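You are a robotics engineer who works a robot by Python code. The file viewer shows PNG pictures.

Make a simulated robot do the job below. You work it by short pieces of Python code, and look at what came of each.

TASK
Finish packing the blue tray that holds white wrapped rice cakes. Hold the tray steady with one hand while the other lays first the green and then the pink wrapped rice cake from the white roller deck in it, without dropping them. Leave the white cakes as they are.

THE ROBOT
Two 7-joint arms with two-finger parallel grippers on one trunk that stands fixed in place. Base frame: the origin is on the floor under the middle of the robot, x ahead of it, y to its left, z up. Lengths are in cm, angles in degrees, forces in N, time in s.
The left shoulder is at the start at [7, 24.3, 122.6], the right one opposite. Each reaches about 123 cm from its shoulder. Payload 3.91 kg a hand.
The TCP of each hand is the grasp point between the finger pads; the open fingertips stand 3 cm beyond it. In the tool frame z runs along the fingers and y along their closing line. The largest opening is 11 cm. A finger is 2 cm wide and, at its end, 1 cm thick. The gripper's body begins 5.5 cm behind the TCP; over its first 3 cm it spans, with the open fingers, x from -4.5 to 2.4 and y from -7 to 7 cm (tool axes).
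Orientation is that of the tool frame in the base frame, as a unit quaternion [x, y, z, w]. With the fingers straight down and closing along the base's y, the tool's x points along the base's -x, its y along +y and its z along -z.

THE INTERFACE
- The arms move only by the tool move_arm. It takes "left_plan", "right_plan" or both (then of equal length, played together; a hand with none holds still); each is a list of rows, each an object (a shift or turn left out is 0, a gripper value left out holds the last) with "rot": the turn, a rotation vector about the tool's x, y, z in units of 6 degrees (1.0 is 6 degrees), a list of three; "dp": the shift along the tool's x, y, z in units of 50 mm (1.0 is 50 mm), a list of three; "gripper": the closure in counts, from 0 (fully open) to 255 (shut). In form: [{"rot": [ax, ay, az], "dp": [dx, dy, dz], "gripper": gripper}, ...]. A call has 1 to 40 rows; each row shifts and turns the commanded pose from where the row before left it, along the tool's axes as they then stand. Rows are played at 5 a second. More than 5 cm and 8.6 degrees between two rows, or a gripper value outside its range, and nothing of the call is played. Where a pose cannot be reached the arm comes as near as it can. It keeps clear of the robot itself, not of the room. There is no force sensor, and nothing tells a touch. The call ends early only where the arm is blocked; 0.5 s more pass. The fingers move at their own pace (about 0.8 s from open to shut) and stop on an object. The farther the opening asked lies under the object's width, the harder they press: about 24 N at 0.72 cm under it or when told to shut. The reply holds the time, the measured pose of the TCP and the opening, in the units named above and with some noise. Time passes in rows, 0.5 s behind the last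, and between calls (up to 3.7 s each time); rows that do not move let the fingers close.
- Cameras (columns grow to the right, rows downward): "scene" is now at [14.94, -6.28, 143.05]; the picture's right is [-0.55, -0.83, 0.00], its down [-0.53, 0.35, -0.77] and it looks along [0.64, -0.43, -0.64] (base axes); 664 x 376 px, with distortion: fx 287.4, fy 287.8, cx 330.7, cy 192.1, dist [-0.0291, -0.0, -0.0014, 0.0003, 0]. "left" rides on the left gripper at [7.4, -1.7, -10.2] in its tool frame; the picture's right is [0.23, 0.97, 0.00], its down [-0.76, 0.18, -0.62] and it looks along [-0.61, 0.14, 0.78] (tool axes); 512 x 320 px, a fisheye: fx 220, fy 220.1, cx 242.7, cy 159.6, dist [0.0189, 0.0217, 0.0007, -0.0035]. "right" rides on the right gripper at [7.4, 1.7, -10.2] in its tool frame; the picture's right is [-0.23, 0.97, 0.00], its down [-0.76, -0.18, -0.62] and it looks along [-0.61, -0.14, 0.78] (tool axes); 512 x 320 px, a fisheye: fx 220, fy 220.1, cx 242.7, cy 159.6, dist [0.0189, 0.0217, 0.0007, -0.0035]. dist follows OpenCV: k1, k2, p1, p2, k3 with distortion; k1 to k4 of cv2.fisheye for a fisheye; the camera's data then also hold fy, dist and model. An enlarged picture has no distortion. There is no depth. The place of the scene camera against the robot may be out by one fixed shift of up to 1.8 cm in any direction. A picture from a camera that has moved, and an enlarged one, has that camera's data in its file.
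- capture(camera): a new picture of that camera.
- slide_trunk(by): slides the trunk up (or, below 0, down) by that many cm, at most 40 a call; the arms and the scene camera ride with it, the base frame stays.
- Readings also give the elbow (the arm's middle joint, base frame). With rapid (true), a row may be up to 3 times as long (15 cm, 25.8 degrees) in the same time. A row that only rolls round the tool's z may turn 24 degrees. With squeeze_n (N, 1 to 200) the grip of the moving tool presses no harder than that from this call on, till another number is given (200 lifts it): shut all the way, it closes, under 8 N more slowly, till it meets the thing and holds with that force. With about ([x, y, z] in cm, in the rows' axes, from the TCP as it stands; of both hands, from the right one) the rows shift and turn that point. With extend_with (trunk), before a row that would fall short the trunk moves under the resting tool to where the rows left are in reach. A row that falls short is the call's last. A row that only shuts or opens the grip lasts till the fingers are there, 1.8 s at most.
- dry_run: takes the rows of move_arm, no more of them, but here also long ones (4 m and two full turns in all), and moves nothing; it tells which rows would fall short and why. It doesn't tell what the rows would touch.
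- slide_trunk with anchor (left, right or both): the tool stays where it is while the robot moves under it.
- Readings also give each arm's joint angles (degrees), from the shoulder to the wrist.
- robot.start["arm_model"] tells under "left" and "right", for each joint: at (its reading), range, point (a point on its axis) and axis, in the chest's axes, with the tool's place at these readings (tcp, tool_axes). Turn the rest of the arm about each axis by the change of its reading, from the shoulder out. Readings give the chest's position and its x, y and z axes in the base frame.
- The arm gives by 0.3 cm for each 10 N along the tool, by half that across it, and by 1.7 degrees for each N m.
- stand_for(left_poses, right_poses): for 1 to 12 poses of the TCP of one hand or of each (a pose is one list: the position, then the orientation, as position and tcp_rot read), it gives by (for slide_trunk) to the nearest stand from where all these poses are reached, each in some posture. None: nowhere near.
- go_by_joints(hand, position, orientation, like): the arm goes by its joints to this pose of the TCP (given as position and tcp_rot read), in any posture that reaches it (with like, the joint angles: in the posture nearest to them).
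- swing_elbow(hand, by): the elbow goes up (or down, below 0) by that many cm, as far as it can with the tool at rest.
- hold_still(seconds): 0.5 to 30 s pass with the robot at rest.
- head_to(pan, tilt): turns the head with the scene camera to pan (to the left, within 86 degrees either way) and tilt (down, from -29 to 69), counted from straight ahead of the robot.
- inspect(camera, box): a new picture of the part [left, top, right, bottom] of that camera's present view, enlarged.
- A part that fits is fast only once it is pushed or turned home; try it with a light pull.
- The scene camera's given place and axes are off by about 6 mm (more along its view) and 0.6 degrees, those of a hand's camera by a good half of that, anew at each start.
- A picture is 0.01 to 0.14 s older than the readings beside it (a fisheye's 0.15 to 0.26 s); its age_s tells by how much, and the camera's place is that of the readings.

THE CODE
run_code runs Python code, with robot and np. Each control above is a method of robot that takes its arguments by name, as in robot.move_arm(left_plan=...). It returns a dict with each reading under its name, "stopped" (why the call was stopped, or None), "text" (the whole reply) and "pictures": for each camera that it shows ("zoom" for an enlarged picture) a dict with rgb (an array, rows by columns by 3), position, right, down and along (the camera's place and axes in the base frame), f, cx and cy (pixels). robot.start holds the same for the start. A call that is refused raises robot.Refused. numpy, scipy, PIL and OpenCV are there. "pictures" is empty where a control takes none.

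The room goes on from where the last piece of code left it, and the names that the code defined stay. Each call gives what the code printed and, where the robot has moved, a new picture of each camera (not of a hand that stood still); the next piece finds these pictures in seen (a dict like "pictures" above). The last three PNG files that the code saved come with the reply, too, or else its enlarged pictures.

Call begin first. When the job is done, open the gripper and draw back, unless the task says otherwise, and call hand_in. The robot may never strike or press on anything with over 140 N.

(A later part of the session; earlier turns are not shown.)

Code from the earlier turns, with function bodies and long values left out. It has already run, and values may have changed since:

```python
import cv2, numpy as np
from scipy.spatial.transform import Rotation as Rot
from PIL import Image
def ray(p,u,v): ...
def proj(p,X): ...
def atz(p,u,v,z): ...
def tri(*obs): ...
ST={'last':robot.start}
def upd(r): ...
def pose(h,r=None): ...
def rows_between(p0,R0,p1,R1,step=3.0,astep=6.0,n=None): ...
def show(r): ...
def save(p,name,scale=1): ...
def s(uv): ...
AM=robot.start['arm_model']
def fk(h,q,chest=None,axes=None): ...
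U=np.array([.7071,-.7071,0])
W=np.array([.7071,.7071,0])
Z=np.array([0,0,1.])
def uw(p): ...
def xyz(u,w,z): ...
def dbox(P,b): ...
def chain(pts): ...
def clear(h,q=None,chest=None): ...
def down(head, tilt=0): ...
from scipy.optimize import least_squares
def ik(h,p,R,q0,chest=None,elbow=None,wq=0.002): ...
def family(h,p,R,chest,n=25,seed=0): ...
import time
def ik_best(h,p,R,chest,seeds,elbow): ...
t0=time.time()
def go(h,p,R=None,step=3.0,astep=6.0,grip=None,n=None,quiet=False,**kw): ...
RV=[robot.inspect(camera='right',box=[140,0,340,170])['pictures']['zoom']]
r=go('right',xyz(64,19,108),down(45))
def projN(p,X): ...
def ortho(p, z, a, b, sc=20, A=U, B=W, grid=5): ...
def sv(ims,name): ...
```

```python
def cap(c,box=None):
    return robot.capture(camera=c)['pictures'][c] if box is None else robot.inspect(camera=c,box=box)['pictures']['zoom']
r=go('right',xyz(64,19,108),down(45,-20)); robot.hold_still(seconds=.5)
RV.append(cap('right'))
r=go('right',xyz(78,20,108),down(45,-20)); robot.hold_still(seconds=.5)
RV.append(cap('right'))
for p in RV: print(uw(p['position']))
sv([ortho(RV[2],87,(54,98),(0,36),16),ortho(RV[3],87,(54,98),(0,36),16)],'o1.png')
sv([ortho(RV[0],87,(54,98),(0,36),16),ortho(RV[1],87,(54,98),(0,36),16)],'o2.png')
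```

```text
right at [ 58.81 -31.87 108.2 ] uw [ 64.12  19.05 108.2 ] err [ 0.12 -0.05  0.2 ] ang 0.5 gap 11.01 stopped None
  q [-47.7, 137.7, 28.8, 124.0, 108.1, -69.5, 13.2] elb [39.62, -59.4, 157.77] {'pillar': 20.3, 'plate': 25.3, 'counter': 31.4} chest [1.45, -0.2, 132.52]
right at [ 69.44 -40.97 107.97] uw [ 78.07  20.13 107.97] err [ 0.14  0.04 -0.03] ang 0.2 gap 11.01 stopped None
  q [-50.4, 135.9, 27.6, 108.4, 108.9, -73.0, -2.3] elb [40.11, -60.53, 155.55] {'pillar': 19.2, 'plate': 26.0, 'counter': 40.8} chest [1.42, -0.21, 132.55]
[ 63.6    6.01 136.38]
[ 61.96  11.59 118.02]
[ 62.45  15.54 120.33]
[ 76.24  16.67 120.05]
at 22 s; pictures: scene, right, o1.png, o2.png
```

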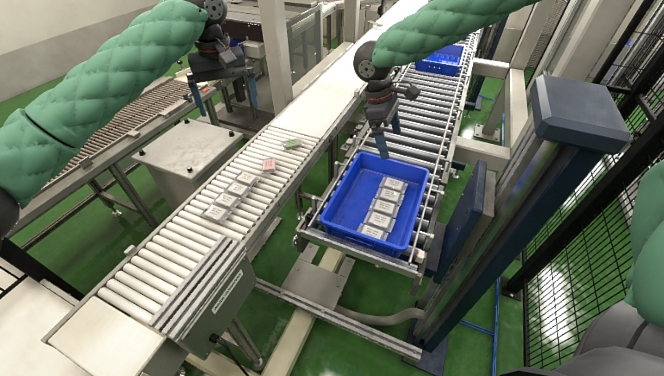

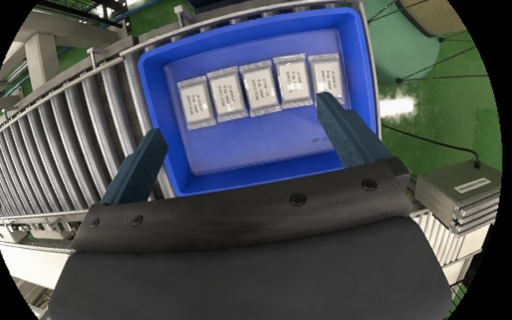

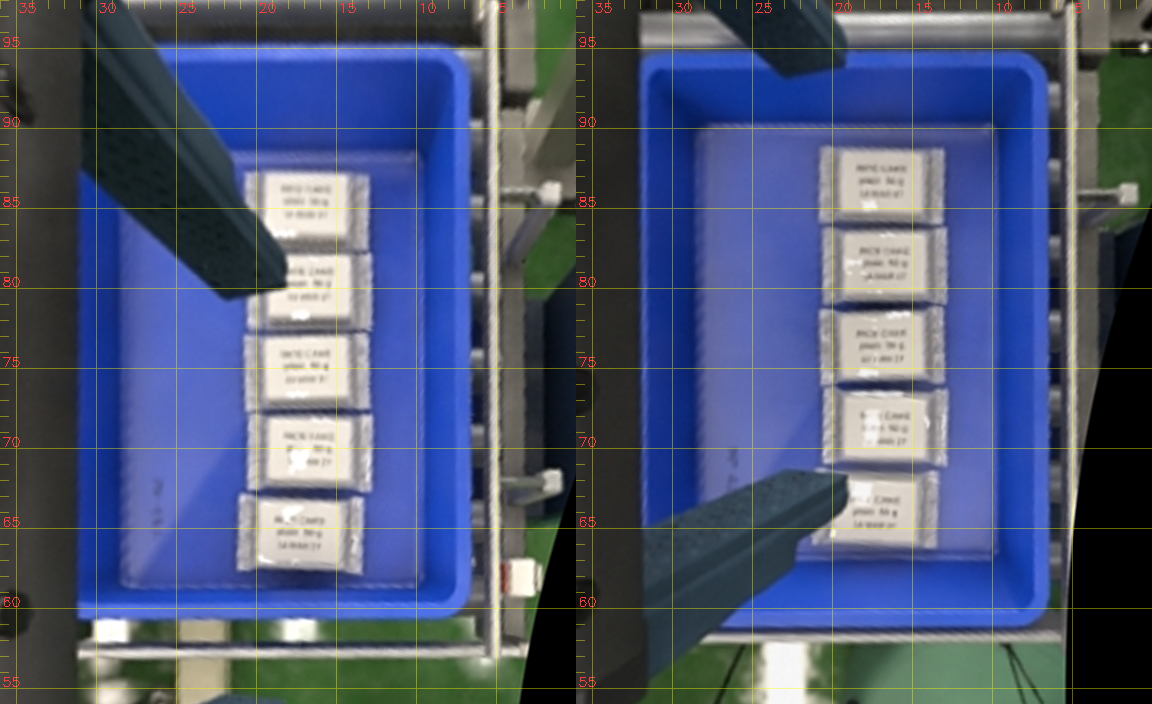

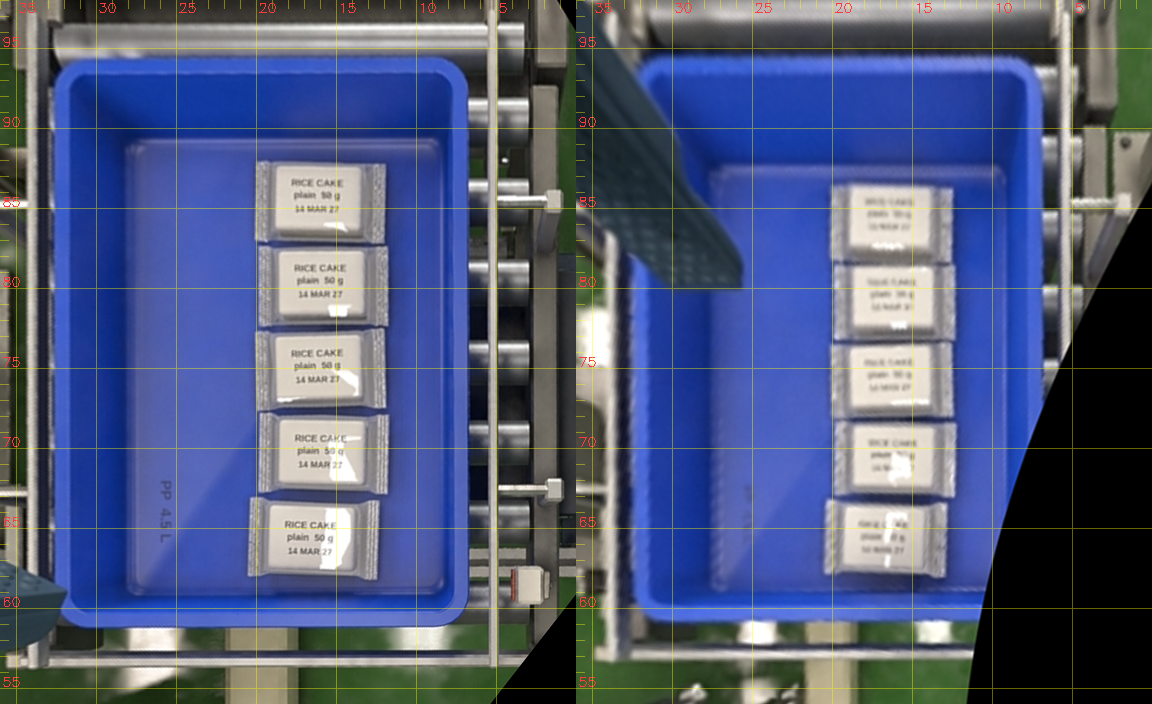

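```python
r=go('left',[98,-15,101],down(-20,5)); robot.hold_still(seconds=.5)
LV=[cap('left')]
r=go('left',[92,-23,101],down(-20,5)); robot.hold_still(seconds=.5)
LV.append(cap('left'))
for p in LV: print(uw(p['position']))
sv([ortho(p,81,(66,104),(46,76),18) for p in LV],'o1.png')
```

```text
left at [ 97.98 -15.06 101.1 ] uw [ 79.93  58.63 101.1 ] err [-0.02 -0.06  0.1 ] ang 0.4 gap 11.0 stopped None
  q [76.5, 0.7, -76.5, 51.8, 68.5, -87.2, 29.3] elb [59.65, 21.32, 120.95] {'pillar': 66.0, 'plate': 63.7, 'counter': 25.0} chest [1.5, -0.45, 132.5]
left at [ 91.86 -22.85 101.18] uw [ 81.11  48.8  101.18] err [-0.14  0.15  0.18] ang 0.4 gap 11.0 stopped None
  q [74.8, -2.2, -76.2, 57.7, 66.3, -88.8, 37.5] elb [59.43, 18.39, 119.58] {'pillar': 56.4, 'plate': 54.0, 'counter': 22.9} chest [1.45, -0.5, 132.49]
[ 73.32  53.53 110.45]
[ 74.28  43.73 110.57]
at 28 s; pictures: scene, left, o1.png
```

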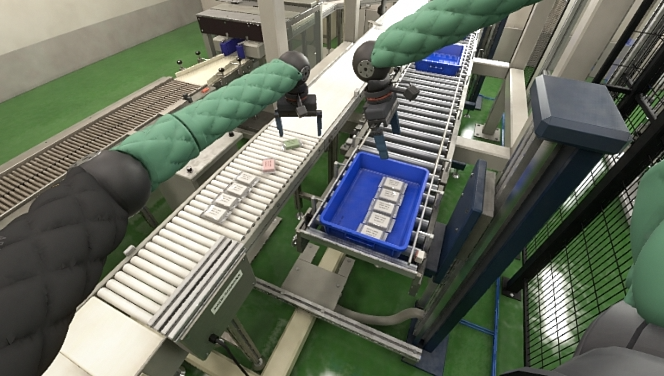

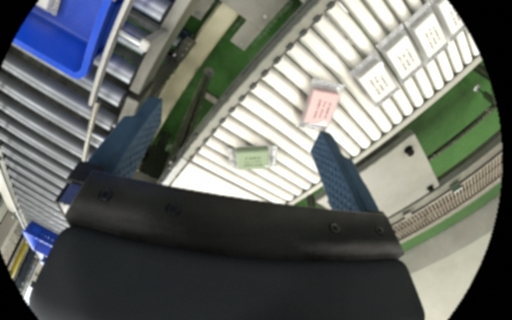

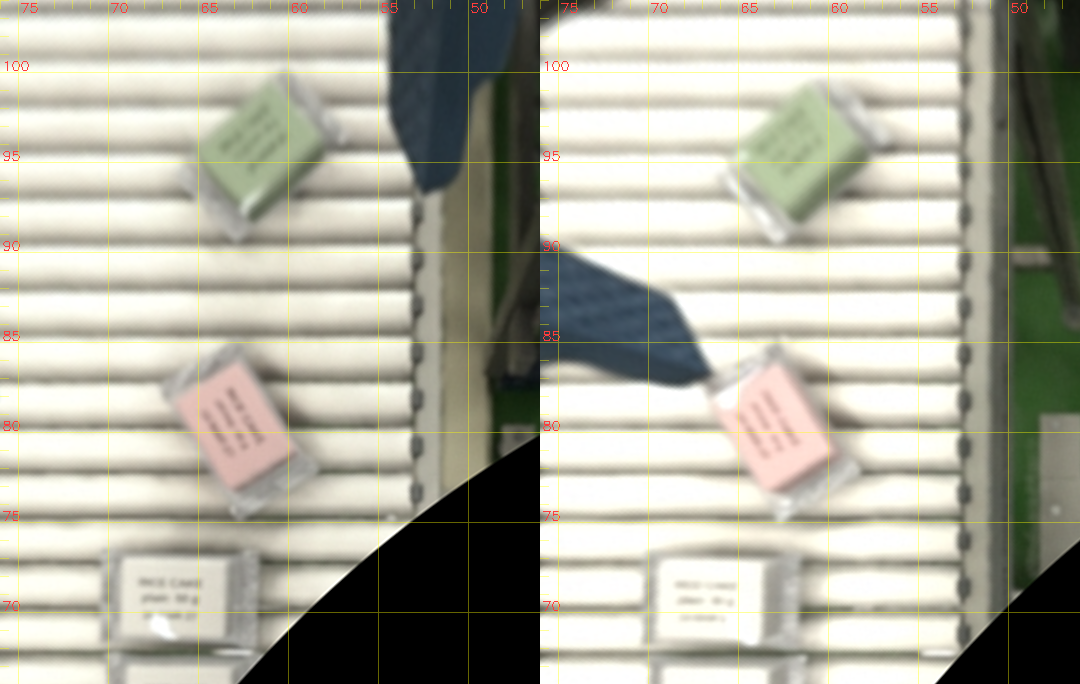

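```python
ch=ST['last']['chest position']
def armdist(ql,qr,chest=None):
    A=chain(fk('left',ql,chest)[0]);B=chain(fk('right',qr,chest)[0])
    D=np.linalg.norm(A[:,None]-B[None],axis=2);i,j=np.unravel_index(D.argmin(),D.shape);return round(float(D.min()),1),int(i),int(j)
def lean(R,axis,deg): return Rot.from_rotvec(np.array(axis)*np.radians(deg))*R
qr0=np.array(ST['last']['right_joint angles']);ql0=np.array(ST['last']['left_joint angles'])
Rp={'green':([110.0,-23.9,83.3],down(-1,20)),'green up':([105,-25,98],down(-1,20)),'pink':([101,-12.3,83.3],down(76.7,0)),'pink2':([101,-12.3,83.3],down(-103.3,0)),'pinkS':([101,-12.3,83.3],down(-13.3,5)),
    'layG':(xyz(86,24.8,84.3),down(45,20)),'layP':(xyz(75.5,25.8,84.3),down(45,0))}
Lp={'w18':(xyz(59.5,18,87.5),lean(down(45,0),W,-8)),'w22 lean':(xyz(59.5,24,87.5),lean(down(45,-20),W,-8)),'w12':(xyz(59.5,12,87.5),lean(down(45,-20),W,-8))}
print(Lp['w18'][1].apply([0,0,1])@U)
QL={}
for k,(p,R) in Lp.items():
    q,e=ik('left',np.array(p),R,ql0);QL[k]=q;print(k,np.round(q),round(e,2),np.round(fk('left',q)[0][3]),clear('left',q))
for k,(p,R) in Rp.items():
    for nm,el in (('near',None),('up',np.array([40,-20,220]))):
        q,e=ik('right',np.array(p),R,qr0,elbow=el)
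        print(k,nm,np.round(q),round(e,2),np.round(fk('right',q)[0][3]),clear('right',q)['pillar'],[armdist(v,q) for v in QL.values()])
```

```text
0.13917044030447623
w18 [  40.   -1.  -71.   98.   35. -103.  125.] 0.0 [43. 20. 92.] {'pillar': 27.1, 'plate': 24.7, 'counter': 0.0}
w22 lean [ 42.   6. -66.  97.  56. -90. 118.] 0.0 [45. 27. 93.] {'pillar': 33.0, 'plate': 30.4, 'counter': 0.0}
w12 [ 37.  -2. -68.  97.  49. -93. 124.] 0.0 [41. 19. 90.] {'pillar': 21.2, 'plate': 19.0, 'counter': 0.0}
green near [-65. 146.  29.  90.  93. -20.  54.] 25.98 [ 50. -53. 149.] 17.8 [(31.4, 29, 26), (29.7, 29, 31), (31.8, 29, 26)]
green up [-65. 146.  29.  90.  93. -20.  54.] 25.98 [ 50. -53. 149.] 17.8 [(31.4, 29, 26), (29.7, 29, 31), (31.8, 29, 26)]
green up near [-65. 146.  36.  87.  98. -31.  49.] 13.7 [ 50. -53. 149.] 18.1 [(34.9, 29, 25), (32.7, 29, 34), (35.4, 29, 25)]
green up up [-65. 146.  36.  87.  98. -31.  49.] 13.7 [ 50. -53. 149.] 18.1 [(34.9, 29, 25), (32.7, 29, 34), (35.4, 29, 25)]
pink near [-65. 146.  34.  96. 108. -31. -31.] 27.32 [ 50. -53. 149.] 18.0 [(28.6, 29, 26), (22.9, 29, 37), (28.9, 29, 27)]
pink up [-65. 146.  34.  96. 108. -31. -31.] 27.32 [ 50. -53. 149.] 18.0 [(28.6, 29, 26), (22.9, 29, 37), (28.9, 29, 27)]
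pink2 near [-65. 146.  34.  96. 108. -31. 149.] 27.32 [ 50. -53. 149.] 18.0 [(28.6, 29, 26), (22.9, 29, 37), (28.9, 29, 27)]
pink2 up [-65. 146.  34.  96. 108. -31. 149.] 27.32 [ 50. -53. 149.] 18.0 [(28.6, 29, 26), (22.9, 29, 37), (28.9, 29, 27)]
pinkS near [-65. 146.  34.  97. 102. -29.  65.] 26.84 [ 50. -53. 149.] 18.0 [(28.1, 29, 27), (22.7, 29, 36), (28.4, 29, 27)]
pinkS up [-65. 146.  34.  97. 102. -29.  65.] 26.84 [ 50. -53. 149.] 18.0 [(28.1, 29, 27), (22.7, 29, 36), (28.4, 29, 27)]
layG near [-65. 146.   8.  96. 163.  -9. -58.] 2.25 [ 50. -54. 148.] 13.7 [(26.4, 44, 41), (25.9, 44, 43), (27.1, 29, 27)]
layG up [-65. 146.   8.  96. 163.  -9. -58.] 2.25 [ 50. -54. 148.] 13.7 [(26.4, 44, 41), (25.9, 44, 43), (27.1, 29, 27)]
layP near [-65. 146.  17. 105. 104. -28.   4.] 3.09 [ 50. -54. 148.] 15.8 [(17.1, 44, 43), (15.9, 44, 43), (18.8, 29, 28)]
layP up [-65. 146.  17. 105. 104. -28.   4.] 3.09 [ 50. -54. 148.] 15.8 [(17.1, 44, 43), (15.9, 44, 43), (18.8, 29, 28)]
at 28 s; pictures: none, as the robot has not moved
```

```python
def selfmotion(h,p,R,q0,chest=None,n=40,ds=5):
    rg=np.array(AM[h]['range']);q,e=ik(h,np.array(p,float),R,q0,chest)
    if e>.3: print('no ik',e,q);return []
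    def F(q):
        pts,Rt=fk(h,q,chest);return np.concatenate([pts[7]-p,np.degrees((Rt*R.inv()).as_rotvec())*.5])
    out=[q]
    for sg in(1,-1):
        qq=q.copy();prev=None;L=[]
        for i in range(n):
            J=np.stack([(F(qq+np.eye(7)[k]*.01)-F(qq))/.01 for k in range(7)],1)
            v=np.linalg.svd(J)[2][-1]
            if prev is None: v=v*sg*np.sign(v[2]+1e-9)
            elif v@prev<0: v=-v
            prev=v;qq=qq+ds*v
            for _ in range(2): qq=qq-np.linalg.pinv(J)@F(qq)
            if np.any(qq<rg[:,0])or np.any(qq>rg[:,1]):break
            L.append(qq.copy())
        out=out+L if sg==1 else L[::-1]+out
    return out
for zc in (122,132,140):
  ch=[1.4,-.4,zc]
  for k in ('green','pink','layG','layP'):
    p,R=Rp[k];sm=selfmotion('right',np.array(p),R,[100,40,-110,70,90,-70,0],ch,ds=8)
    if not sm: continue
    print(zc,k,[(int(q[2]),clear('right',q,ch)['pillar']) for q in sm[::3]],np.round(sm[0]),np.round(fk('right',sm[0],ch)[0][3]))
```

```text
122 green [(-144, 21.1), (-129, 18.8), (-113, 17.1), (-96, 16.1), (-79, 16.0), (-61, 16.8), (-44, 18.8), (-27, 21.7), (-11, 25.3), (4, 29.0), (20, 32.2), (37, 34.5), (54, 36.1), (71, 36.8), (88, 37.0), (106, 36.6)] [  96.   13. -144.   47.  126.  -41.   25.] [ 60. -34. 124.]
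122 pink [(-142, 24.1), (-127, 21.7), (-111, 19.8), (-95, 18.8), (-78, 18.8), (-62, 19.9), (-46, 22.0), (-31, 25.1), (-16, 28.7), (-1, 32.3), (12, 35.4), (27, 37.6)] [  98.    9. -142.   53.  133.  -58.  -49.] [ 61. -30. 127.]
122 layG [(-145, 0.0), (-129, 0.0), (-112, 0.0), (-94, 0.0), (-76, 0.0), (-58, 0.0), (-40, 0.0), (-24, 0.0), (-10, 0.0), (1, 3.5), (11, 10.7)] [ 113.   55. -146.   99.  106.  -33.  -16.] [ 39. -67. 132.]
122 layP [(-144, 2.2), (-128, 0.0), (-111, 0.0), (-93, 0.0), (-76, 0.0), (-59, 0.0), (-42, 0.0), (-27, 0.0)] [ 114.   47. -145.  107.   97.  -51.    5.] [ 44. -62. 134.]
132 green [(-144, 23.0), (-129, 21.3), (-113, 19.9), (-96, 19.1), (-78, 19.0), (-61, 19.7), (-43, 21.3), (-26, 23.6), (-9, 26.4), (7, 29.2), (24, 31.6), (41, 33.4), (59, 34.6), (76, 35.1), (94, 35.1), (111, 34.6)] [  87.   10. -144.   37.  129.  -38.   20.] [ 61. -32. 126.]
132 pink [(-143, 25.7), (-128, 23.6), (-112, 22.0), (-95, 21.1), (-79, 21.0), (-62, 22.0), (-45, 23.8), (-29, 26.5), (-14, 29.7), (1, 32.8), (16, 35.4), (32, 37.3)] [  90.    6. -143.   45.  133.  -55.  -52.] [ 61. -28. 129.]
132 layG [(-146, 2.1), (-131, 0.0), (-113, 0.0), (-95, 0.0), (-77, 0.0), (-59, 0.0), (-41, 0.0), (-25, 0.0), (-11, 0.0), (1, 4.9), (12, 11.8), (23, 18.1), (34, 23.3), (46, 26.8), (59, 26.8)] [ 104.   51. -147.   94.  107.  -25.  -17.] [ 43. -65. 138.]
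132 layP [(-146, 8.0), (-130, 0.8), (-113, 0.0), (-95, 0.0), (-78, 0.0), (-60, 0.0), (-44, 0.0), (-29, 0.7), (-16, 5.9)] [ 105.   43. -146.  102.   93.  -43.    7.] [ 48. -60. 140.]
140 green [(-142, 25.9), (-126, 25.3), (-110, 24.7), (-93, 24.5), (-76, 24.5), (-58, 24.9), (-41, 25.6), (-23, 26.5), (-6, 27.6), (11, 28.6), (29, 29.6), (46, 30.4), (64, 30.9), (81, 31.1), (98, 31.1), (115, 30.8)] [  76.    5. -143.   20.  135.  -40.   11.] [ 59. -27. 124.]
140 pink [(-143, 27.9), (-127, 26.2), (-111, 25.0), (-95, 24.3), (-78, 24.4), (-61, 25.1), (-44, 26.5), (-27, 28.5), (-11, 30.7), (5, 32.9), (21, 34.8), (38, 36.1), (55, 37.0), (73, 37.5), (90, 37.6), (107, 37.4)] [  81.    3. -143.   34.  135.  -55.  -56.] [ 60. -25. 129.]
140 layG [(-146, 5.4), (-131, 1.0), (-114, 0.0), (-95, 0.0), (-77, 0.0), (-59, 0.0), (-42, 0.0), (-25, 0.0), (-10, 1.6), (2, 7.0), (14, 13.1), (26, 18.9), (38, 23.7), (51, 26.8), (66, 26.8)] [  96.   47. -146.   88.  110.  -19.  -21.] [ 46. -63. 141.]
140 layP [(-142, 9.7), (-125, 2.6), (-108, 0.0), (-90, 0.0), (-73, 0.0), (-55, 0.0), (-39, 0.0), (-24, 4.0), (-12, 9.8), (0, 16.0), (9, 22.0), (20, 27.1), (31, 30.9)] [  95.   42. -142.   96.   89.  -41.    8.] [ 49. -59. 141.]
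at 28 s; pictures: none, as the robot has not moved
```

```python
for zc,t in ((114,45),(118,45),(118,48),(122,52)):
    ch=[1.2,-.4,zc];R=down(178.8,-t);tip=np.array([111.3,-23.9,81.1]);p=tip-3*R.apply([0,0,1])
    sm=selfmotion('left',p,R,[85,-17,-100,25,60,-50,-135],ch,ds=8)
    print(zc,t,[(int(q[2]),clear('left',q,ch)['counter']) for q in sm[::2]])
    if sm: print('   ',np.round(sm[0]),np.round(fk('left',sm[0],ch)[0][3]))
for zc in (130,134):
  ch=[1.4,-.4,zc]
  for w_,tl in ((12,0),(14,0),(14,-10),(17,0)):
    R=lean(down(45,tl),W,-8);sm=selfmotion('right',xyz(59.5,w_,87.5),R,qr0,ch)
    if not sm: continue
    best=max(sm,key=lambda q:clear('right',q,ch)['pillar'])
    res=[]
    for u_,t in ((85,15),(74.5,15),(85,0),(74.5,0)):
        Rl=down(45,-t);ql,e=ik('left',xyz(u_,25.8,81.7)-3*Rl.apply([0,0,1]),Rl,ql0,ch,elbow=np.array([60,40,130]))
        res.append((armdist(ql,best,ch)[0],round(e,1)))
    print(zc,w_,tl,np.round(best),clear('right',best,ch)['pillar'],res)
```

```text
114 45 [(-145, 13.3), (-134, 12.2), (-123, 10.8), (-112, 9.2), (-101, 7.5), (-90, 5.8), (-79, 4.1), (-67, 2.5), (-56, 1.0), (-44, 0.0), (-33, 0.0)]
    [  93.  -20. -145.   31.   98.  -37. -114.] [ 57.   4. 113.]
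118 45 [(-146, 13.5), (-135, 12.5), (-124, 11.4), (-113, 10.2), (-102, 8.8), (-91, 7.4), (-79, 6.1), (-68, 4.9), (-56, 3.8), (-45, 2.8), (-33, 2.1)]
    [  88.  -21. -146.   26.   98.  -36. -115.] [ 57.   3. 113.]
118 48 [(-142, 13.4), (-131, 12.3), (-120, 10.9), (-109, 9.3), (-98, 7.7), (-86, 6.0), (-75, 4.4), (-63, 3.1), (-52, 1.9), (-40, 0.9), (-28, 0.2)]
    [  89.  -20. -143.   30.   87.  -36. -107.] [ 57.   4. 114.]
122 52 [(-146, 13.5), (-135, 12.5), (-123, 11.3), (-112, 9.9), (-100, 8.5), (-89, 7.0), (-77, 5.6), (-65, 4.4), (-53, 3.3), (-42, 2.5), (-30, 2.1)]
    [  85.  -21. -147.   27.   80.  -33.  -99.] [ 56.   3. 114.]
130 12 0 [-58. 145.   9. 133.  54. -35.  57.] 11.3 [(24.2, np.float64(0.0)), (21.1, np.float64(0.0)), (20.5, np.float64(0.2)), (20.4, np.float64(0.0))]
130 14 0 [-58. 147.  11. 132.  57. -35.  56.] 12.9 [(22.2, np.float64(0.0)), (19.8, np.float64(0.0)), (18.5, np.float64(0.2)), (19.1, np.float64(0.0))]
130 14 -10 [-61. 145.  17. 129.  73. -46.  43.] 13.3 [(19.1, np.float64(0.0)), (19.8, np.float64(0.0)), (15.4, np.float64(0.2)), (16.2, np.float64(0.0))]
130 17 0 [-60. 147.  15. 130.  61. -37.  53.] 14.0 [(19.3, np.float64(0.0)), (18.0, np.float64(0.0)), (15.6, np.float64(0.2)), (16.5, np.float64(0.0))]
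134 12 0 [-63. 147.   9. 131.  48. -35.  62.] 12.7 [(23.0, np.float64(0.2)), (21.1, np.float64(0.0)), (20.2, np.float64(0.9)), (20.4, np.float64(0.0))]
134 14 0 [-64. 145.  13. 129.  53. -37.  58.] 13.0 [(21.1, np.float64(0.2)), (19.8, np.float64(0.0)), (18.3, np.float64(0.9)), (18.9, np.float64(0.0))]
no ik 0.7334510993820814 [-65.   146.    16.33 127.31  69.13 -43.73  45.83]
no ik 0.4234731718868562 [-65.   146.    16.29 127.54  57.19 -37.7   54.99]
at 28 s; pictures: none, as the robot has not moved
```

```python
r=go('right',xyz(60,14,130),down(45,0))
r=go('left',[93,-15,108],down(-20,0))
print([l for l in r['text'].split('\n') if 'allow' in l])
```

```text
right at [ 52.46 -32.98 129.92] uw [ 60.41  13.77 129.92] err [ 0.13 -0.45 -0.08] ang 0.3 gap 11.01 stopped None
  q [-20.1, 119.9, 32.8, 133.6, 116.5, -77.8, 9.2] elb [19.84, -70.25, 158.32] {'pillar': 22.8, 'plate': 34.3, 'counter': 45.8} chest [1.13, -0.62, 132.61]
left at [ 93.13 -14.81 107.76] uw [ 76.32  55.38 107.76] err [ 0.13  0.19 -0.24] ang 0.1 gap 11.0 stopped None
  q [78.2, 3.5, -73.7, 60.9, 71.7, -96.9, 34.4] elb [60.32, 24.07, 122.29] {'pillar': 63.4, 'plate': 60.7, 'counter': 27.0} chest [1.21, -0.51, 132.26]
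["left joints allow a turn about the tool's z of: [200.0, -140.0]"]
at 32 s; pictures: scene, right, left
```

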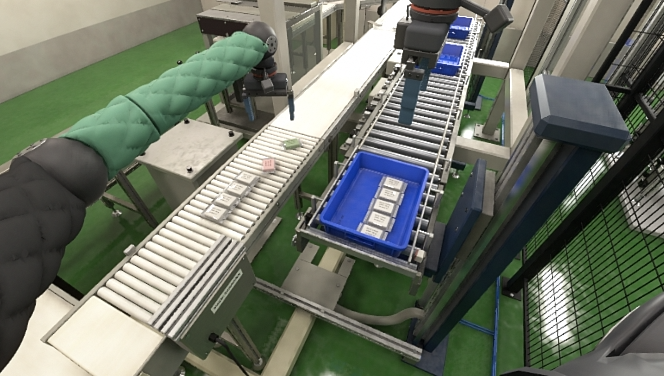

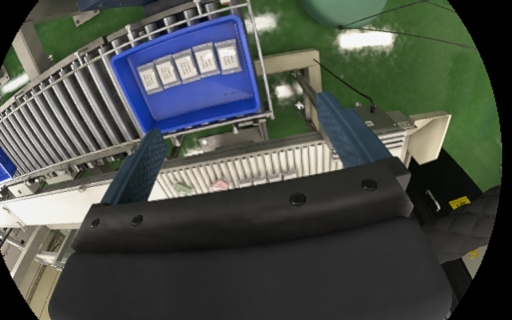

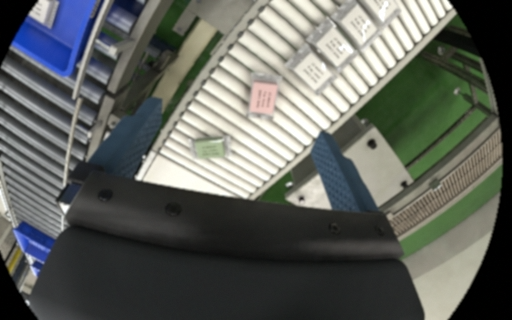

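```python
r=go('left',[93,-15,108],down(-178,0),astep=12)
r=upd(robot.swing_elbow(hand='right',by=7)); show(r); print(clear('right'))
r=go('left',[102,-22,102],down(178.8,-45))
r=upd(robot.swing_elbow(hand='left',by=12)); show(r); print(clear('left'))
```

```text
left at [ 92.96 -15.35 108.36] uw [ 76.59  54.88 108.36] err [-0.04 -0.35  0.36] ang 0.3 gap 11.0 stopped None
  q [82.6, 4.3, -81.6, 61.1, 79.7, -92.6, -122.2] elb [60.66, 24.59, 126.03] {'pillar': 63.1, 'plate': 60.4, 'counter': 30.5} chest [1.23, -0.49, 132.47]
left [92.98, -15.39, 108.33] [1.0, 0.017, -0.001, 0.002] gap 11.0 q [82.6, 4.2, -81.7, 60.9, 79.7, -92.6, -122.1] elb [60.65, 24.65, 126.3]
right [52.38, -33.03, 129.91] [-0.384, 0.923, 0.001, 0.0] gap 11.01 q [-12.0, 128.1, 21.1, 133.6, 121.4, -69.0, 3.9] elb [17.63, -65.91, 165.3]
t 36.2 stopped None chest [1.22, -0.47, 132.49] [-77.1, 16.9]
{'pillar': 22.7, 'plate': 34.2, 'counter': 45.8}
left at [101.89 -21.72 101.87] uw [ 87.4   56.69 101.87] err [-0.11  0.28 -0.13] ang 0.1 gap 11.0 stopped None
  q [81.7, -0.2, -95.6, 60.2, 41.3, -62.4, -105.2] elb [60.52, 20.35, 124.55] {'pillar': 55.6, 'plate': 54.2, 'counter': 24.7} chest [1.22, -0.54, 132.49]
left [101.92, -21.73, 101.92] [0.924, -0.009, 0.383, 0.004] gap 11.0 q [97.7, -6.5, -126.6, 60.1, 64.6, -47.3, -91.6] elb [60.33, 15.44, 137.4]
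right [52.39, -32.97, 129.93] [-0.384, 0.923, 0.0, 0.0] gap 11.01 q [-12.0, 128.6, 21.1, 133.6, 121.7, -68.6, 3.9] elb [17.77, -65.61, 165.78]
t 39.7 stopped None chest [1.24, -0.58, 132.58] [-77.1, 16.9]
{'pillar': 55.5, 'plate': 54.2, 'counter': 31.6}
at 40 s; pictures: scene, left
```

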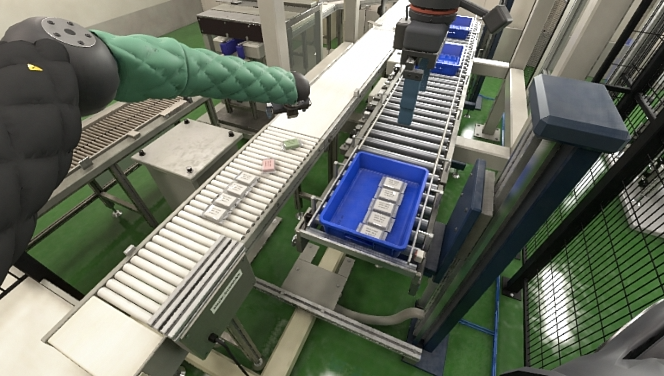

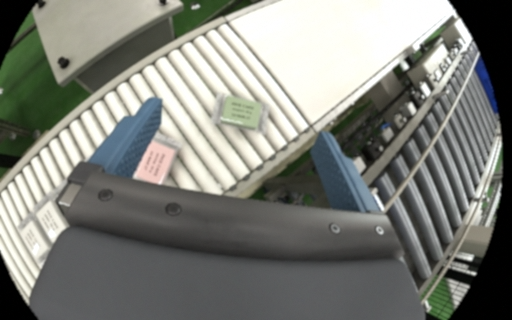

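```python
print(clear('right',None,[1.2,-.5,118]))
LV.append(cap('left'))
r=go('right',xyz(59,15,134),down(45,0))
print(clear('right',None,[1.2,-.5,118]))
assert clear('right',None,[1.2,-.5,118])['pillar']>11
r=upd(robot.slide_trunk(by=-14.5,anchor='left')); show(r); print(clear('left'),clear('right'))
```

```text
{'pillar': 15.1, 'plate': 24.4, 'counter': 36.4}
right at [ 52.47 -31.07 134.11] uw [ 59.07  15.13 134.11] err [0.14 0.04 0.11] ang 0.2 gap 11.01 stopped None
  q [-10.6, 130.3, 24.5, 132.0, 126.4, -71.2, 3.5] elb [16.98, -64.25, 167.53] {'pillar': 25.1, 'plate': 38.6, 'counter': 47.8} chest [1.27, -0.53, 132.57]
{'pillar': 18.6, 'plate': 28.0, 'counter': 37.4}
left [101.91, -21.78, 102.04] [0.924, -0.01, 0.382, 0.004] gap 11.0 q [106.5, -4.1, -121.8, 63.5, 72.7, -52.0, -99.0] elb [59.23, 17.38, 131.32]
right [52.33, -30.91, 119.53] [-0.384, 0.923, 0.001, -0.001] gap 11.01 q [-10.6, 130.6, 24.3, 132.0, 126.5, -71.0, 3.4] elb [17.2, -64.27, 152.84]
t 43.6 stopped None chest [1.08, -0.49, 118.05] [-62.6, 31.4]
{'pillar': 55.4, 'plate': 54.1, 'counter': 28.4} {'pillar': 18.7, 'plate': 28.0, 'counter': 37.4}
at 44 s; pictures: scene, right
```

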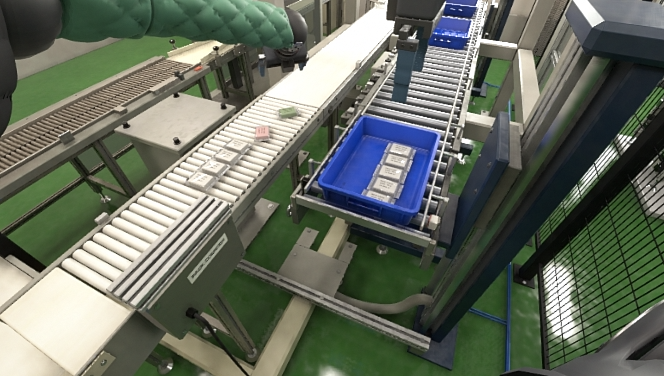

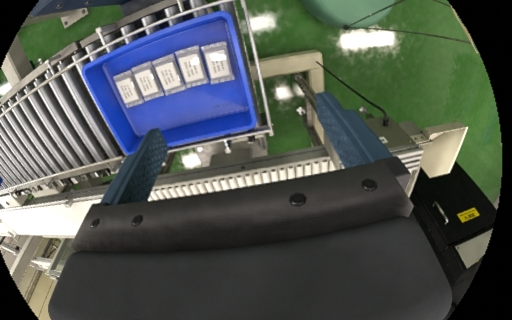

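```python
X_=np.array([1.,0,0]);Y_=np.array([0,1.,0])
RG=down(178.8,-45)
def still(t=.5): return upd(robot.hold_still(seconds=t))
r=go('left',[108,-23.9,93],RG);still();G1=cap('left',[150,40,330,200]);G1f=cap('left')
r=go('left',[101,-23.9,92],RG);still();G2=cap('left',[150,20,330,180]);G2f=cap('left')
print(G1['position'],G2['position'])
sv([ortho(p,81,(102,120),(-32,-14),30,X_,Y_) for p in (G1,G2)],'o1.png')
sv([ortho(p,80,(76,104),(48,72),22) for p in (G1f,G2f)],'o2.png')
```

```text
left at [108.18 -24.01  92.69] uw [93.47 59.52 92.69] err [ 0.18 -0.11 -0.31] ang 0.2 gap 11.0 stopped None
  q [94.3, -10.7, -119.0, 43.2, 70.9, -48.6, -109.0] elb [59.49, 11.01, 120.05] {'pillar': 58.3, 'plate': 55.5, 'counter': 19.8} chest [1.11, -0.55, 117.83]
left at [100.99 -24.01  92.04] uw [88.39 54.43 92.04] err [-0.01 -0.11  0.04] ang 0.1 gap 11.0 stopped None
  q [98.4, -6.2, -121.1, 60.8, 63.9, -51.9, -94.2] elb [59.96, 15.44, 124.06] {'pillar': 53.3, 'plate': 50.4, 'counter': 20.9} chest [1.12, -0.54, 118.24]
[106.06 -22.2  105.1 ] [ 98.95 -22.32 104.32]
at 48 s; pictures: scene, left, o1.png, o2.png
```

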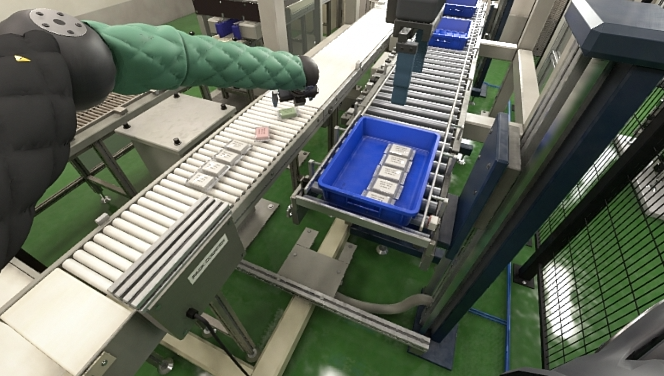

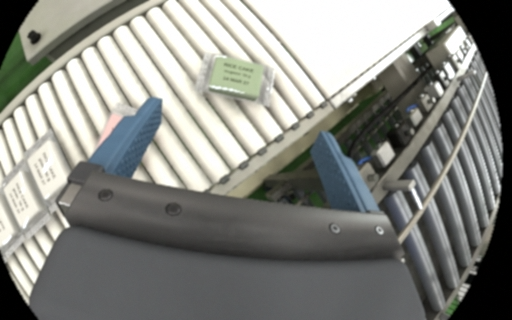

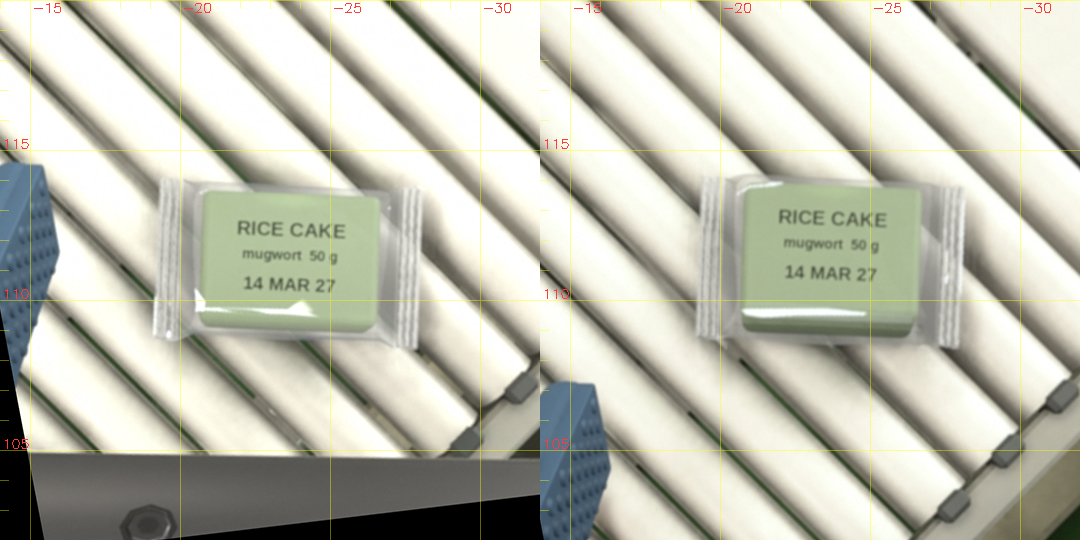

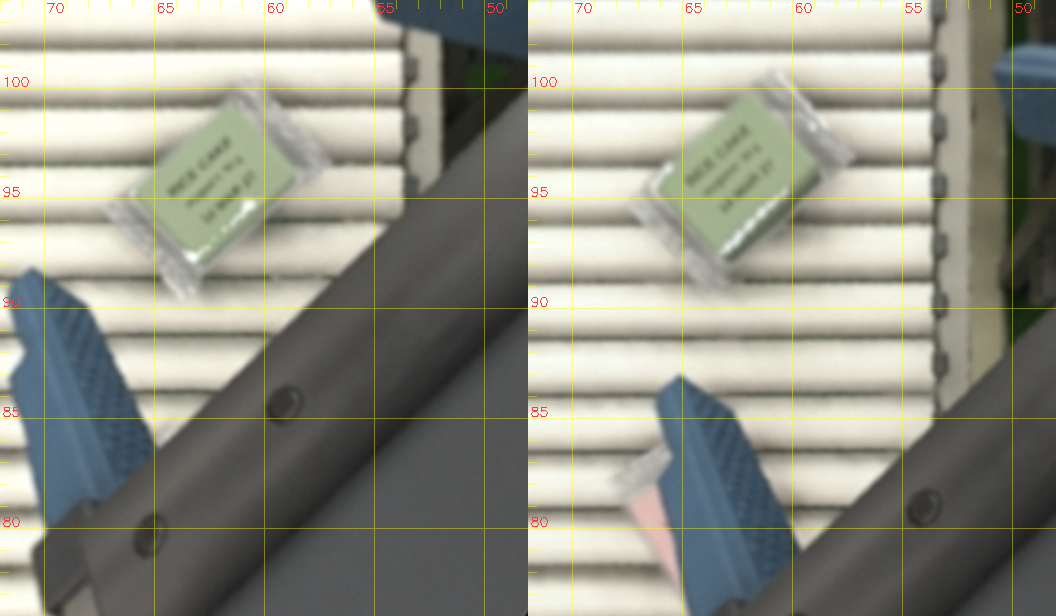

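```python
def overlay(p,h,name=None,scale=1,extra=[],gap=None):
    P,R=pose(h);g=(ST['last'][h+'_finger_gap'] if gap is None else gap)/2
    im=cv2.resize(np.array(p['rgb']).astype(np.uint8),None,fx=scale,fy=scale,interpolation=cv2.INTER_CUBIC)
    def px(X): return tuple(int(round(v)) for v in (proj(p,X)+.5)*scale-.5)
    for sgn in(1,-1):
        c=[P+R.apply(v) for v in [(1,sgn*g,-2),(1,sgn*g,3),(-1,sgn*g,3),(-1,sgn*g,-2)]]
        for a_,b_ in zip(c[:-1],c[1:]): cv2.line(im,px(a_),px(b_),(255,0,0),1)
        cv2.line(im,px(c[1]),px(P+R.apply((1,sgn*(g+1),3))),(255,0,0),1)
    for e in extra:
        for a_,b_ in zip(e[:-1],e[1:]): cv2.line(im,px(np.array(a_)),px(np.array(b_)),(255,0,255),1)
    if name: Image.fromarray(im).save(name)
    return im
za=cap('left',[100,80,200,180]);zb=cap('left',[290,110,390,210])
sv([overlay(za,'left'),overlay(zb,'left')],'o1.png')
```

```text
at 48 s; pictures: o1.png
```

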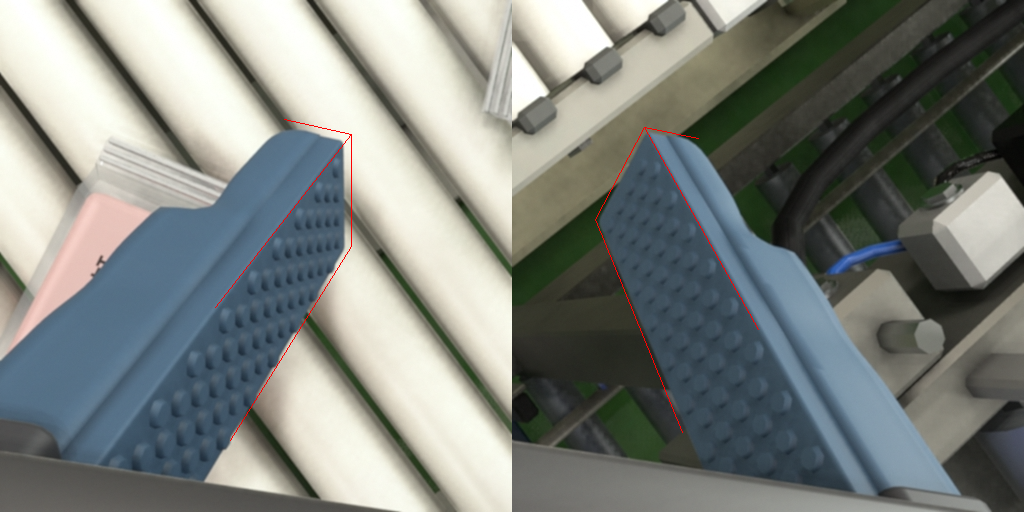

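```python
RG=down(177.7,-45)
r=upd(robot.slide_trunk(by=-1.5,anchor='left'))
r=upd(robot.swing_elbow(hand='left',by=4)); show(r)
p0,R0=pose('left')
print(robot.dry_run(left_plan=rows_between(p0,R0,[109.8,-23.65,87.2],RG)+rows_between([109.8,-23.65,87.2],RG,[109.8,-23.65,83.2],RG,1))['text'])
r=go('left',[109.8,-23.65,87.2],RG,step=2);still()
G3=cap('left',[130,60,360,260]);overlay(G3,'left','o2.png')
sv([ortho(G3,81.1,(102,120),(-32,-14),30,X_,Y_)],'o1.png')
```

```text
left [101.0, -23.9, 92.05] [0.924, -0.009, 0.383, 0.004] gap 11.0 q [104.1, -9.2, -130.2, 61.2, 72.9, -46.6, -92.0] elb [58.82, 12.86, 127.28]
right [52.33, -31.01, 118.0] [-0.384, 0.923, 0.001, -0.001] gap 11.01 q [-10.9, 130.6, 24.5, 132.0, 126.3, -70.9, 3.6] elb [16.99, -64.31, 152.04]
t 50.0 stopped None chest [1.12, -0.54, 116.81] [-61.1, 32.9]
every row is in reach
left at [109.85 -24.06  87.29] uw [94.69 60.66 87.29] err [ 0.05 -0.41  0.09] ang 0.1 gap 11.0 stopped None
  q [89.3, -13.0, -117.9, 35.3, 70.1, -45.8, -113.9] elb [58.88, 8.75, 114.19] {'pillar': 58.2, 'plate': 55.5, 'counter': 14.6} chest [1.0, -0.58, 116.51]
at 53 s; pictures: scene, right, left, o2.png, o1.png
```

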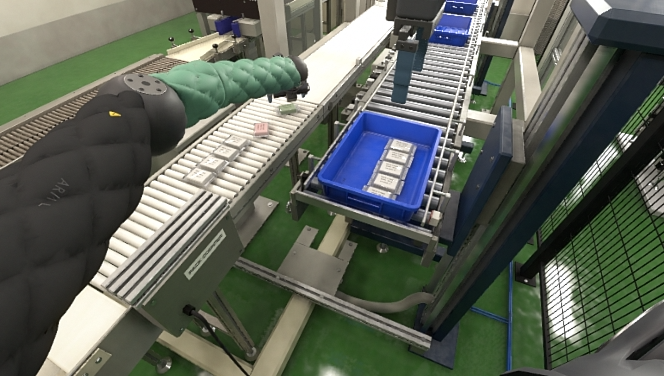

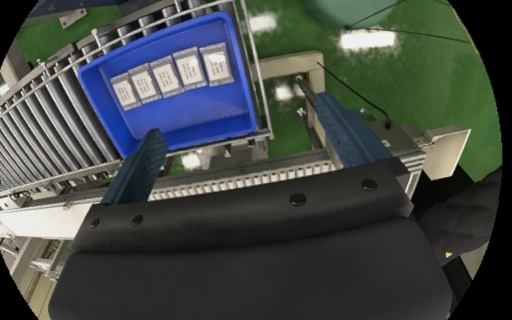

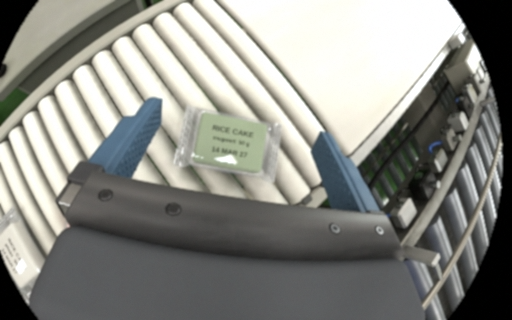

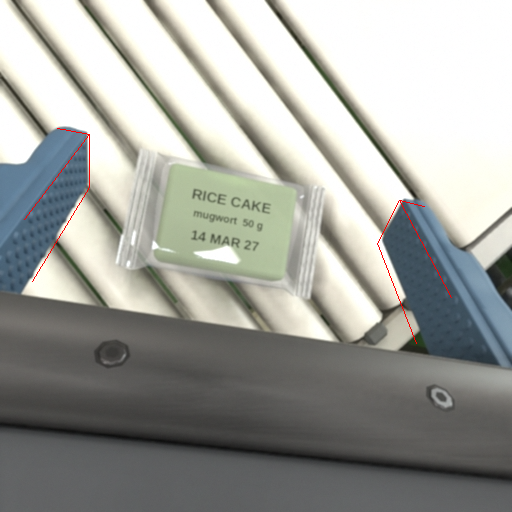

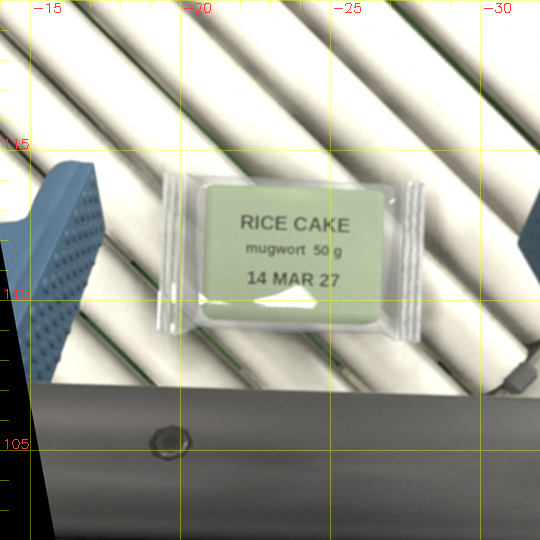

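```python
r=upd(robot.swing_elbow(hand='left',by=3)); print(r['left_joint angles'],r['left_elbow'],r['left_position'],clear('left'))
r=go('left',[110.0,-23.7,84.8],RG,step=1.2);still();print(pose('left')[0])
G4=cap('left',[130,60,360,260]);overlay(G4,'left','o2.png')
sv([ortho(G4,81.1,(102,120),(-32,-14),30,X_,Y_)],'o1.png')
```

```text
[94.6, -15.8, -134.0, 36.2, 86.4, -40.4, -112.2] [58.18, 6.83, 117.21] [109.78, -23.85, 87.25] {'pillar': 57.4, 'plate': 54.9, 'counter': 16.8}
left at [109.96 -23.7   84.78] uw [94.51 60.99 84.78] err [-0.04  0.   -0.02] ang 0.2 gap 11.0 stopped None
  q [90.6, -15.5, -129.6, 33.3, 80.8, -41.0, -113.1] elb [58.3, 7.01, 114.33] {'pillar': 57.6, 'plate': 54.9, 'counter': 14.4} chest [1.07, -0.57, 116.22]
[109.95 -23.66  84.7 ]
at 56 s; pictures: scene, left, o2.png, o1.png
```

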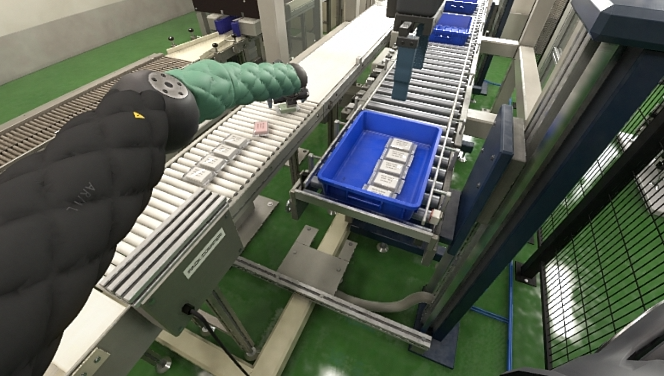

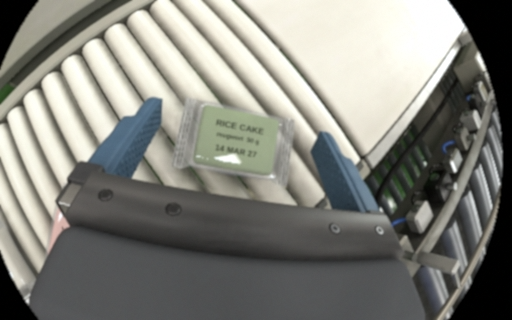

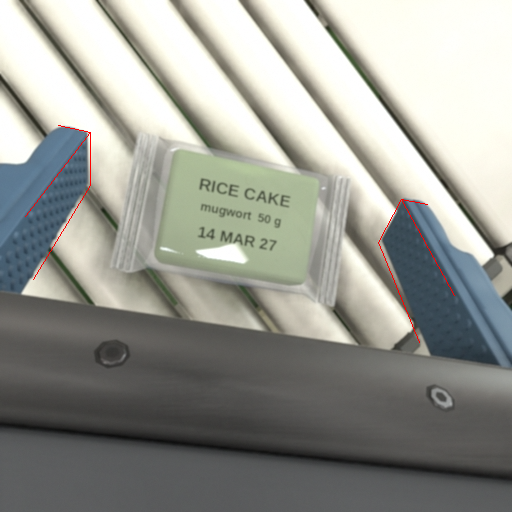

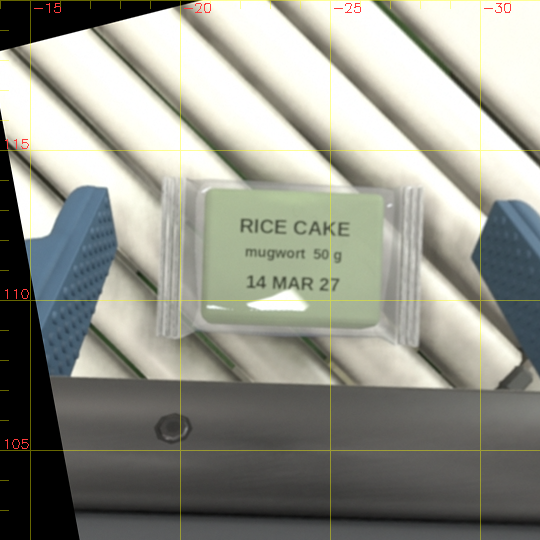

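```python
r=go('left',[109.9,-23.65,83.25],RG,step=.8);still();print(pose('left')[0])
def grip(h,val,sq=None,n=1):
    kw={} if sq is None else {'squeeze_n':sq}
    r=upd(robot.move_arm(**{h+'_plan':[{'gripper':val}]*n},**kw));print(h,'gap',r[h+'_finger_gap'],r[h+'_position'],r['stopped']);return r
G5=cap('left',[130,60,360,260])
grip('left',255,8);still();print(ST['last']['left_finger_gap'])
G6=cap('left',[130,60,360,260])
sv([np.array(G5['rgb']).astype(np.uint8),overlay(G6,'left')],'o1.png')
```

```text
left at [109.97 -23.64  83.3 ] uw [94.48 61.04 83.3 ] err [0.07 0.01 0.05] ang 0.3 gap 11.0 stopped None
  q [88.0, -15.3, -125.7, 31.5, 76.9, -41.4, -114.5] elb [58.29, 7.12, 112.45] {'pillar': 57.6, 'plate': 54.9, 'counter': 12.7} chest [1.13, -0.62, 116.52]
[109.93 -23.66  83.29]
left gap 8.75 [110.03, -23.63, 83.39] None
8.75
at 60 s; pictures: scene, left, o1.png
```

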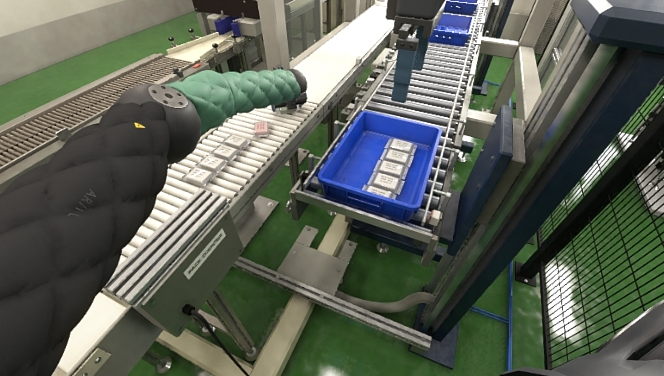

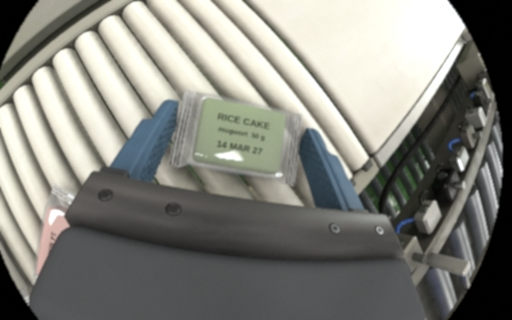

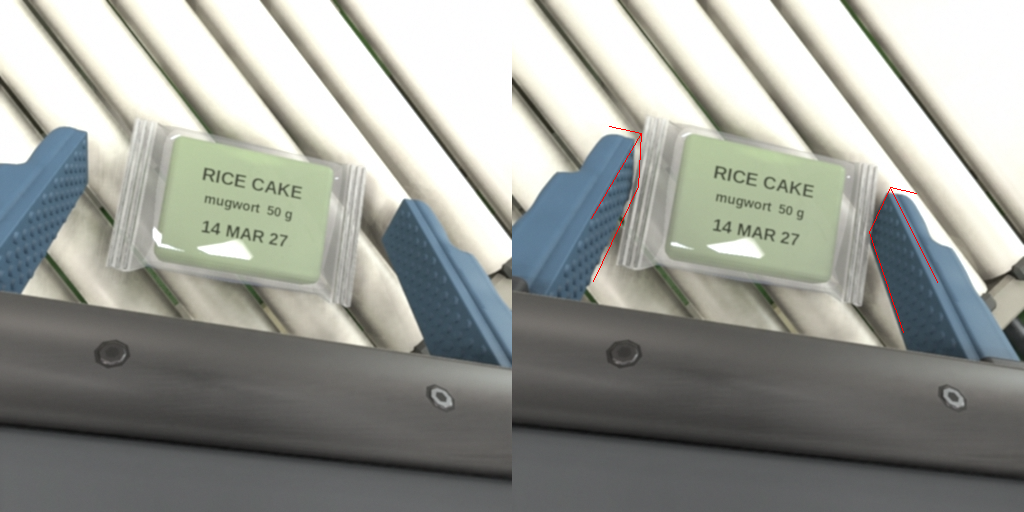

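```python
PG0=pose('left')
r=go('left',[109.7,-23.65,84.4],RG,step=.5);still()
G7=cap('left',[130,60,360,260])
sv([np.array(G6['rgb']).astype(np.uint8),np.array(G7['rgb']).astype(np.uint8)],'o1.png')
```

```text
left at [109.6  -23.71  84.43] uw [94.26 60.73 84.43] err [-0.1  -0.06  0.03] ang 0.5 gap 8.75 stopped None
  q [88.3, -13.8, -121.5, 34.0, 72.7, -43.5, -113.8] elb [58.53, 8.05, 113.11] {'pillar': 58.1, 'plate': 55.3, 'counter': 13.2} chest [1.1, -0.63, 116.48]
at 61 s; pictures: scene, left, o1.png
```

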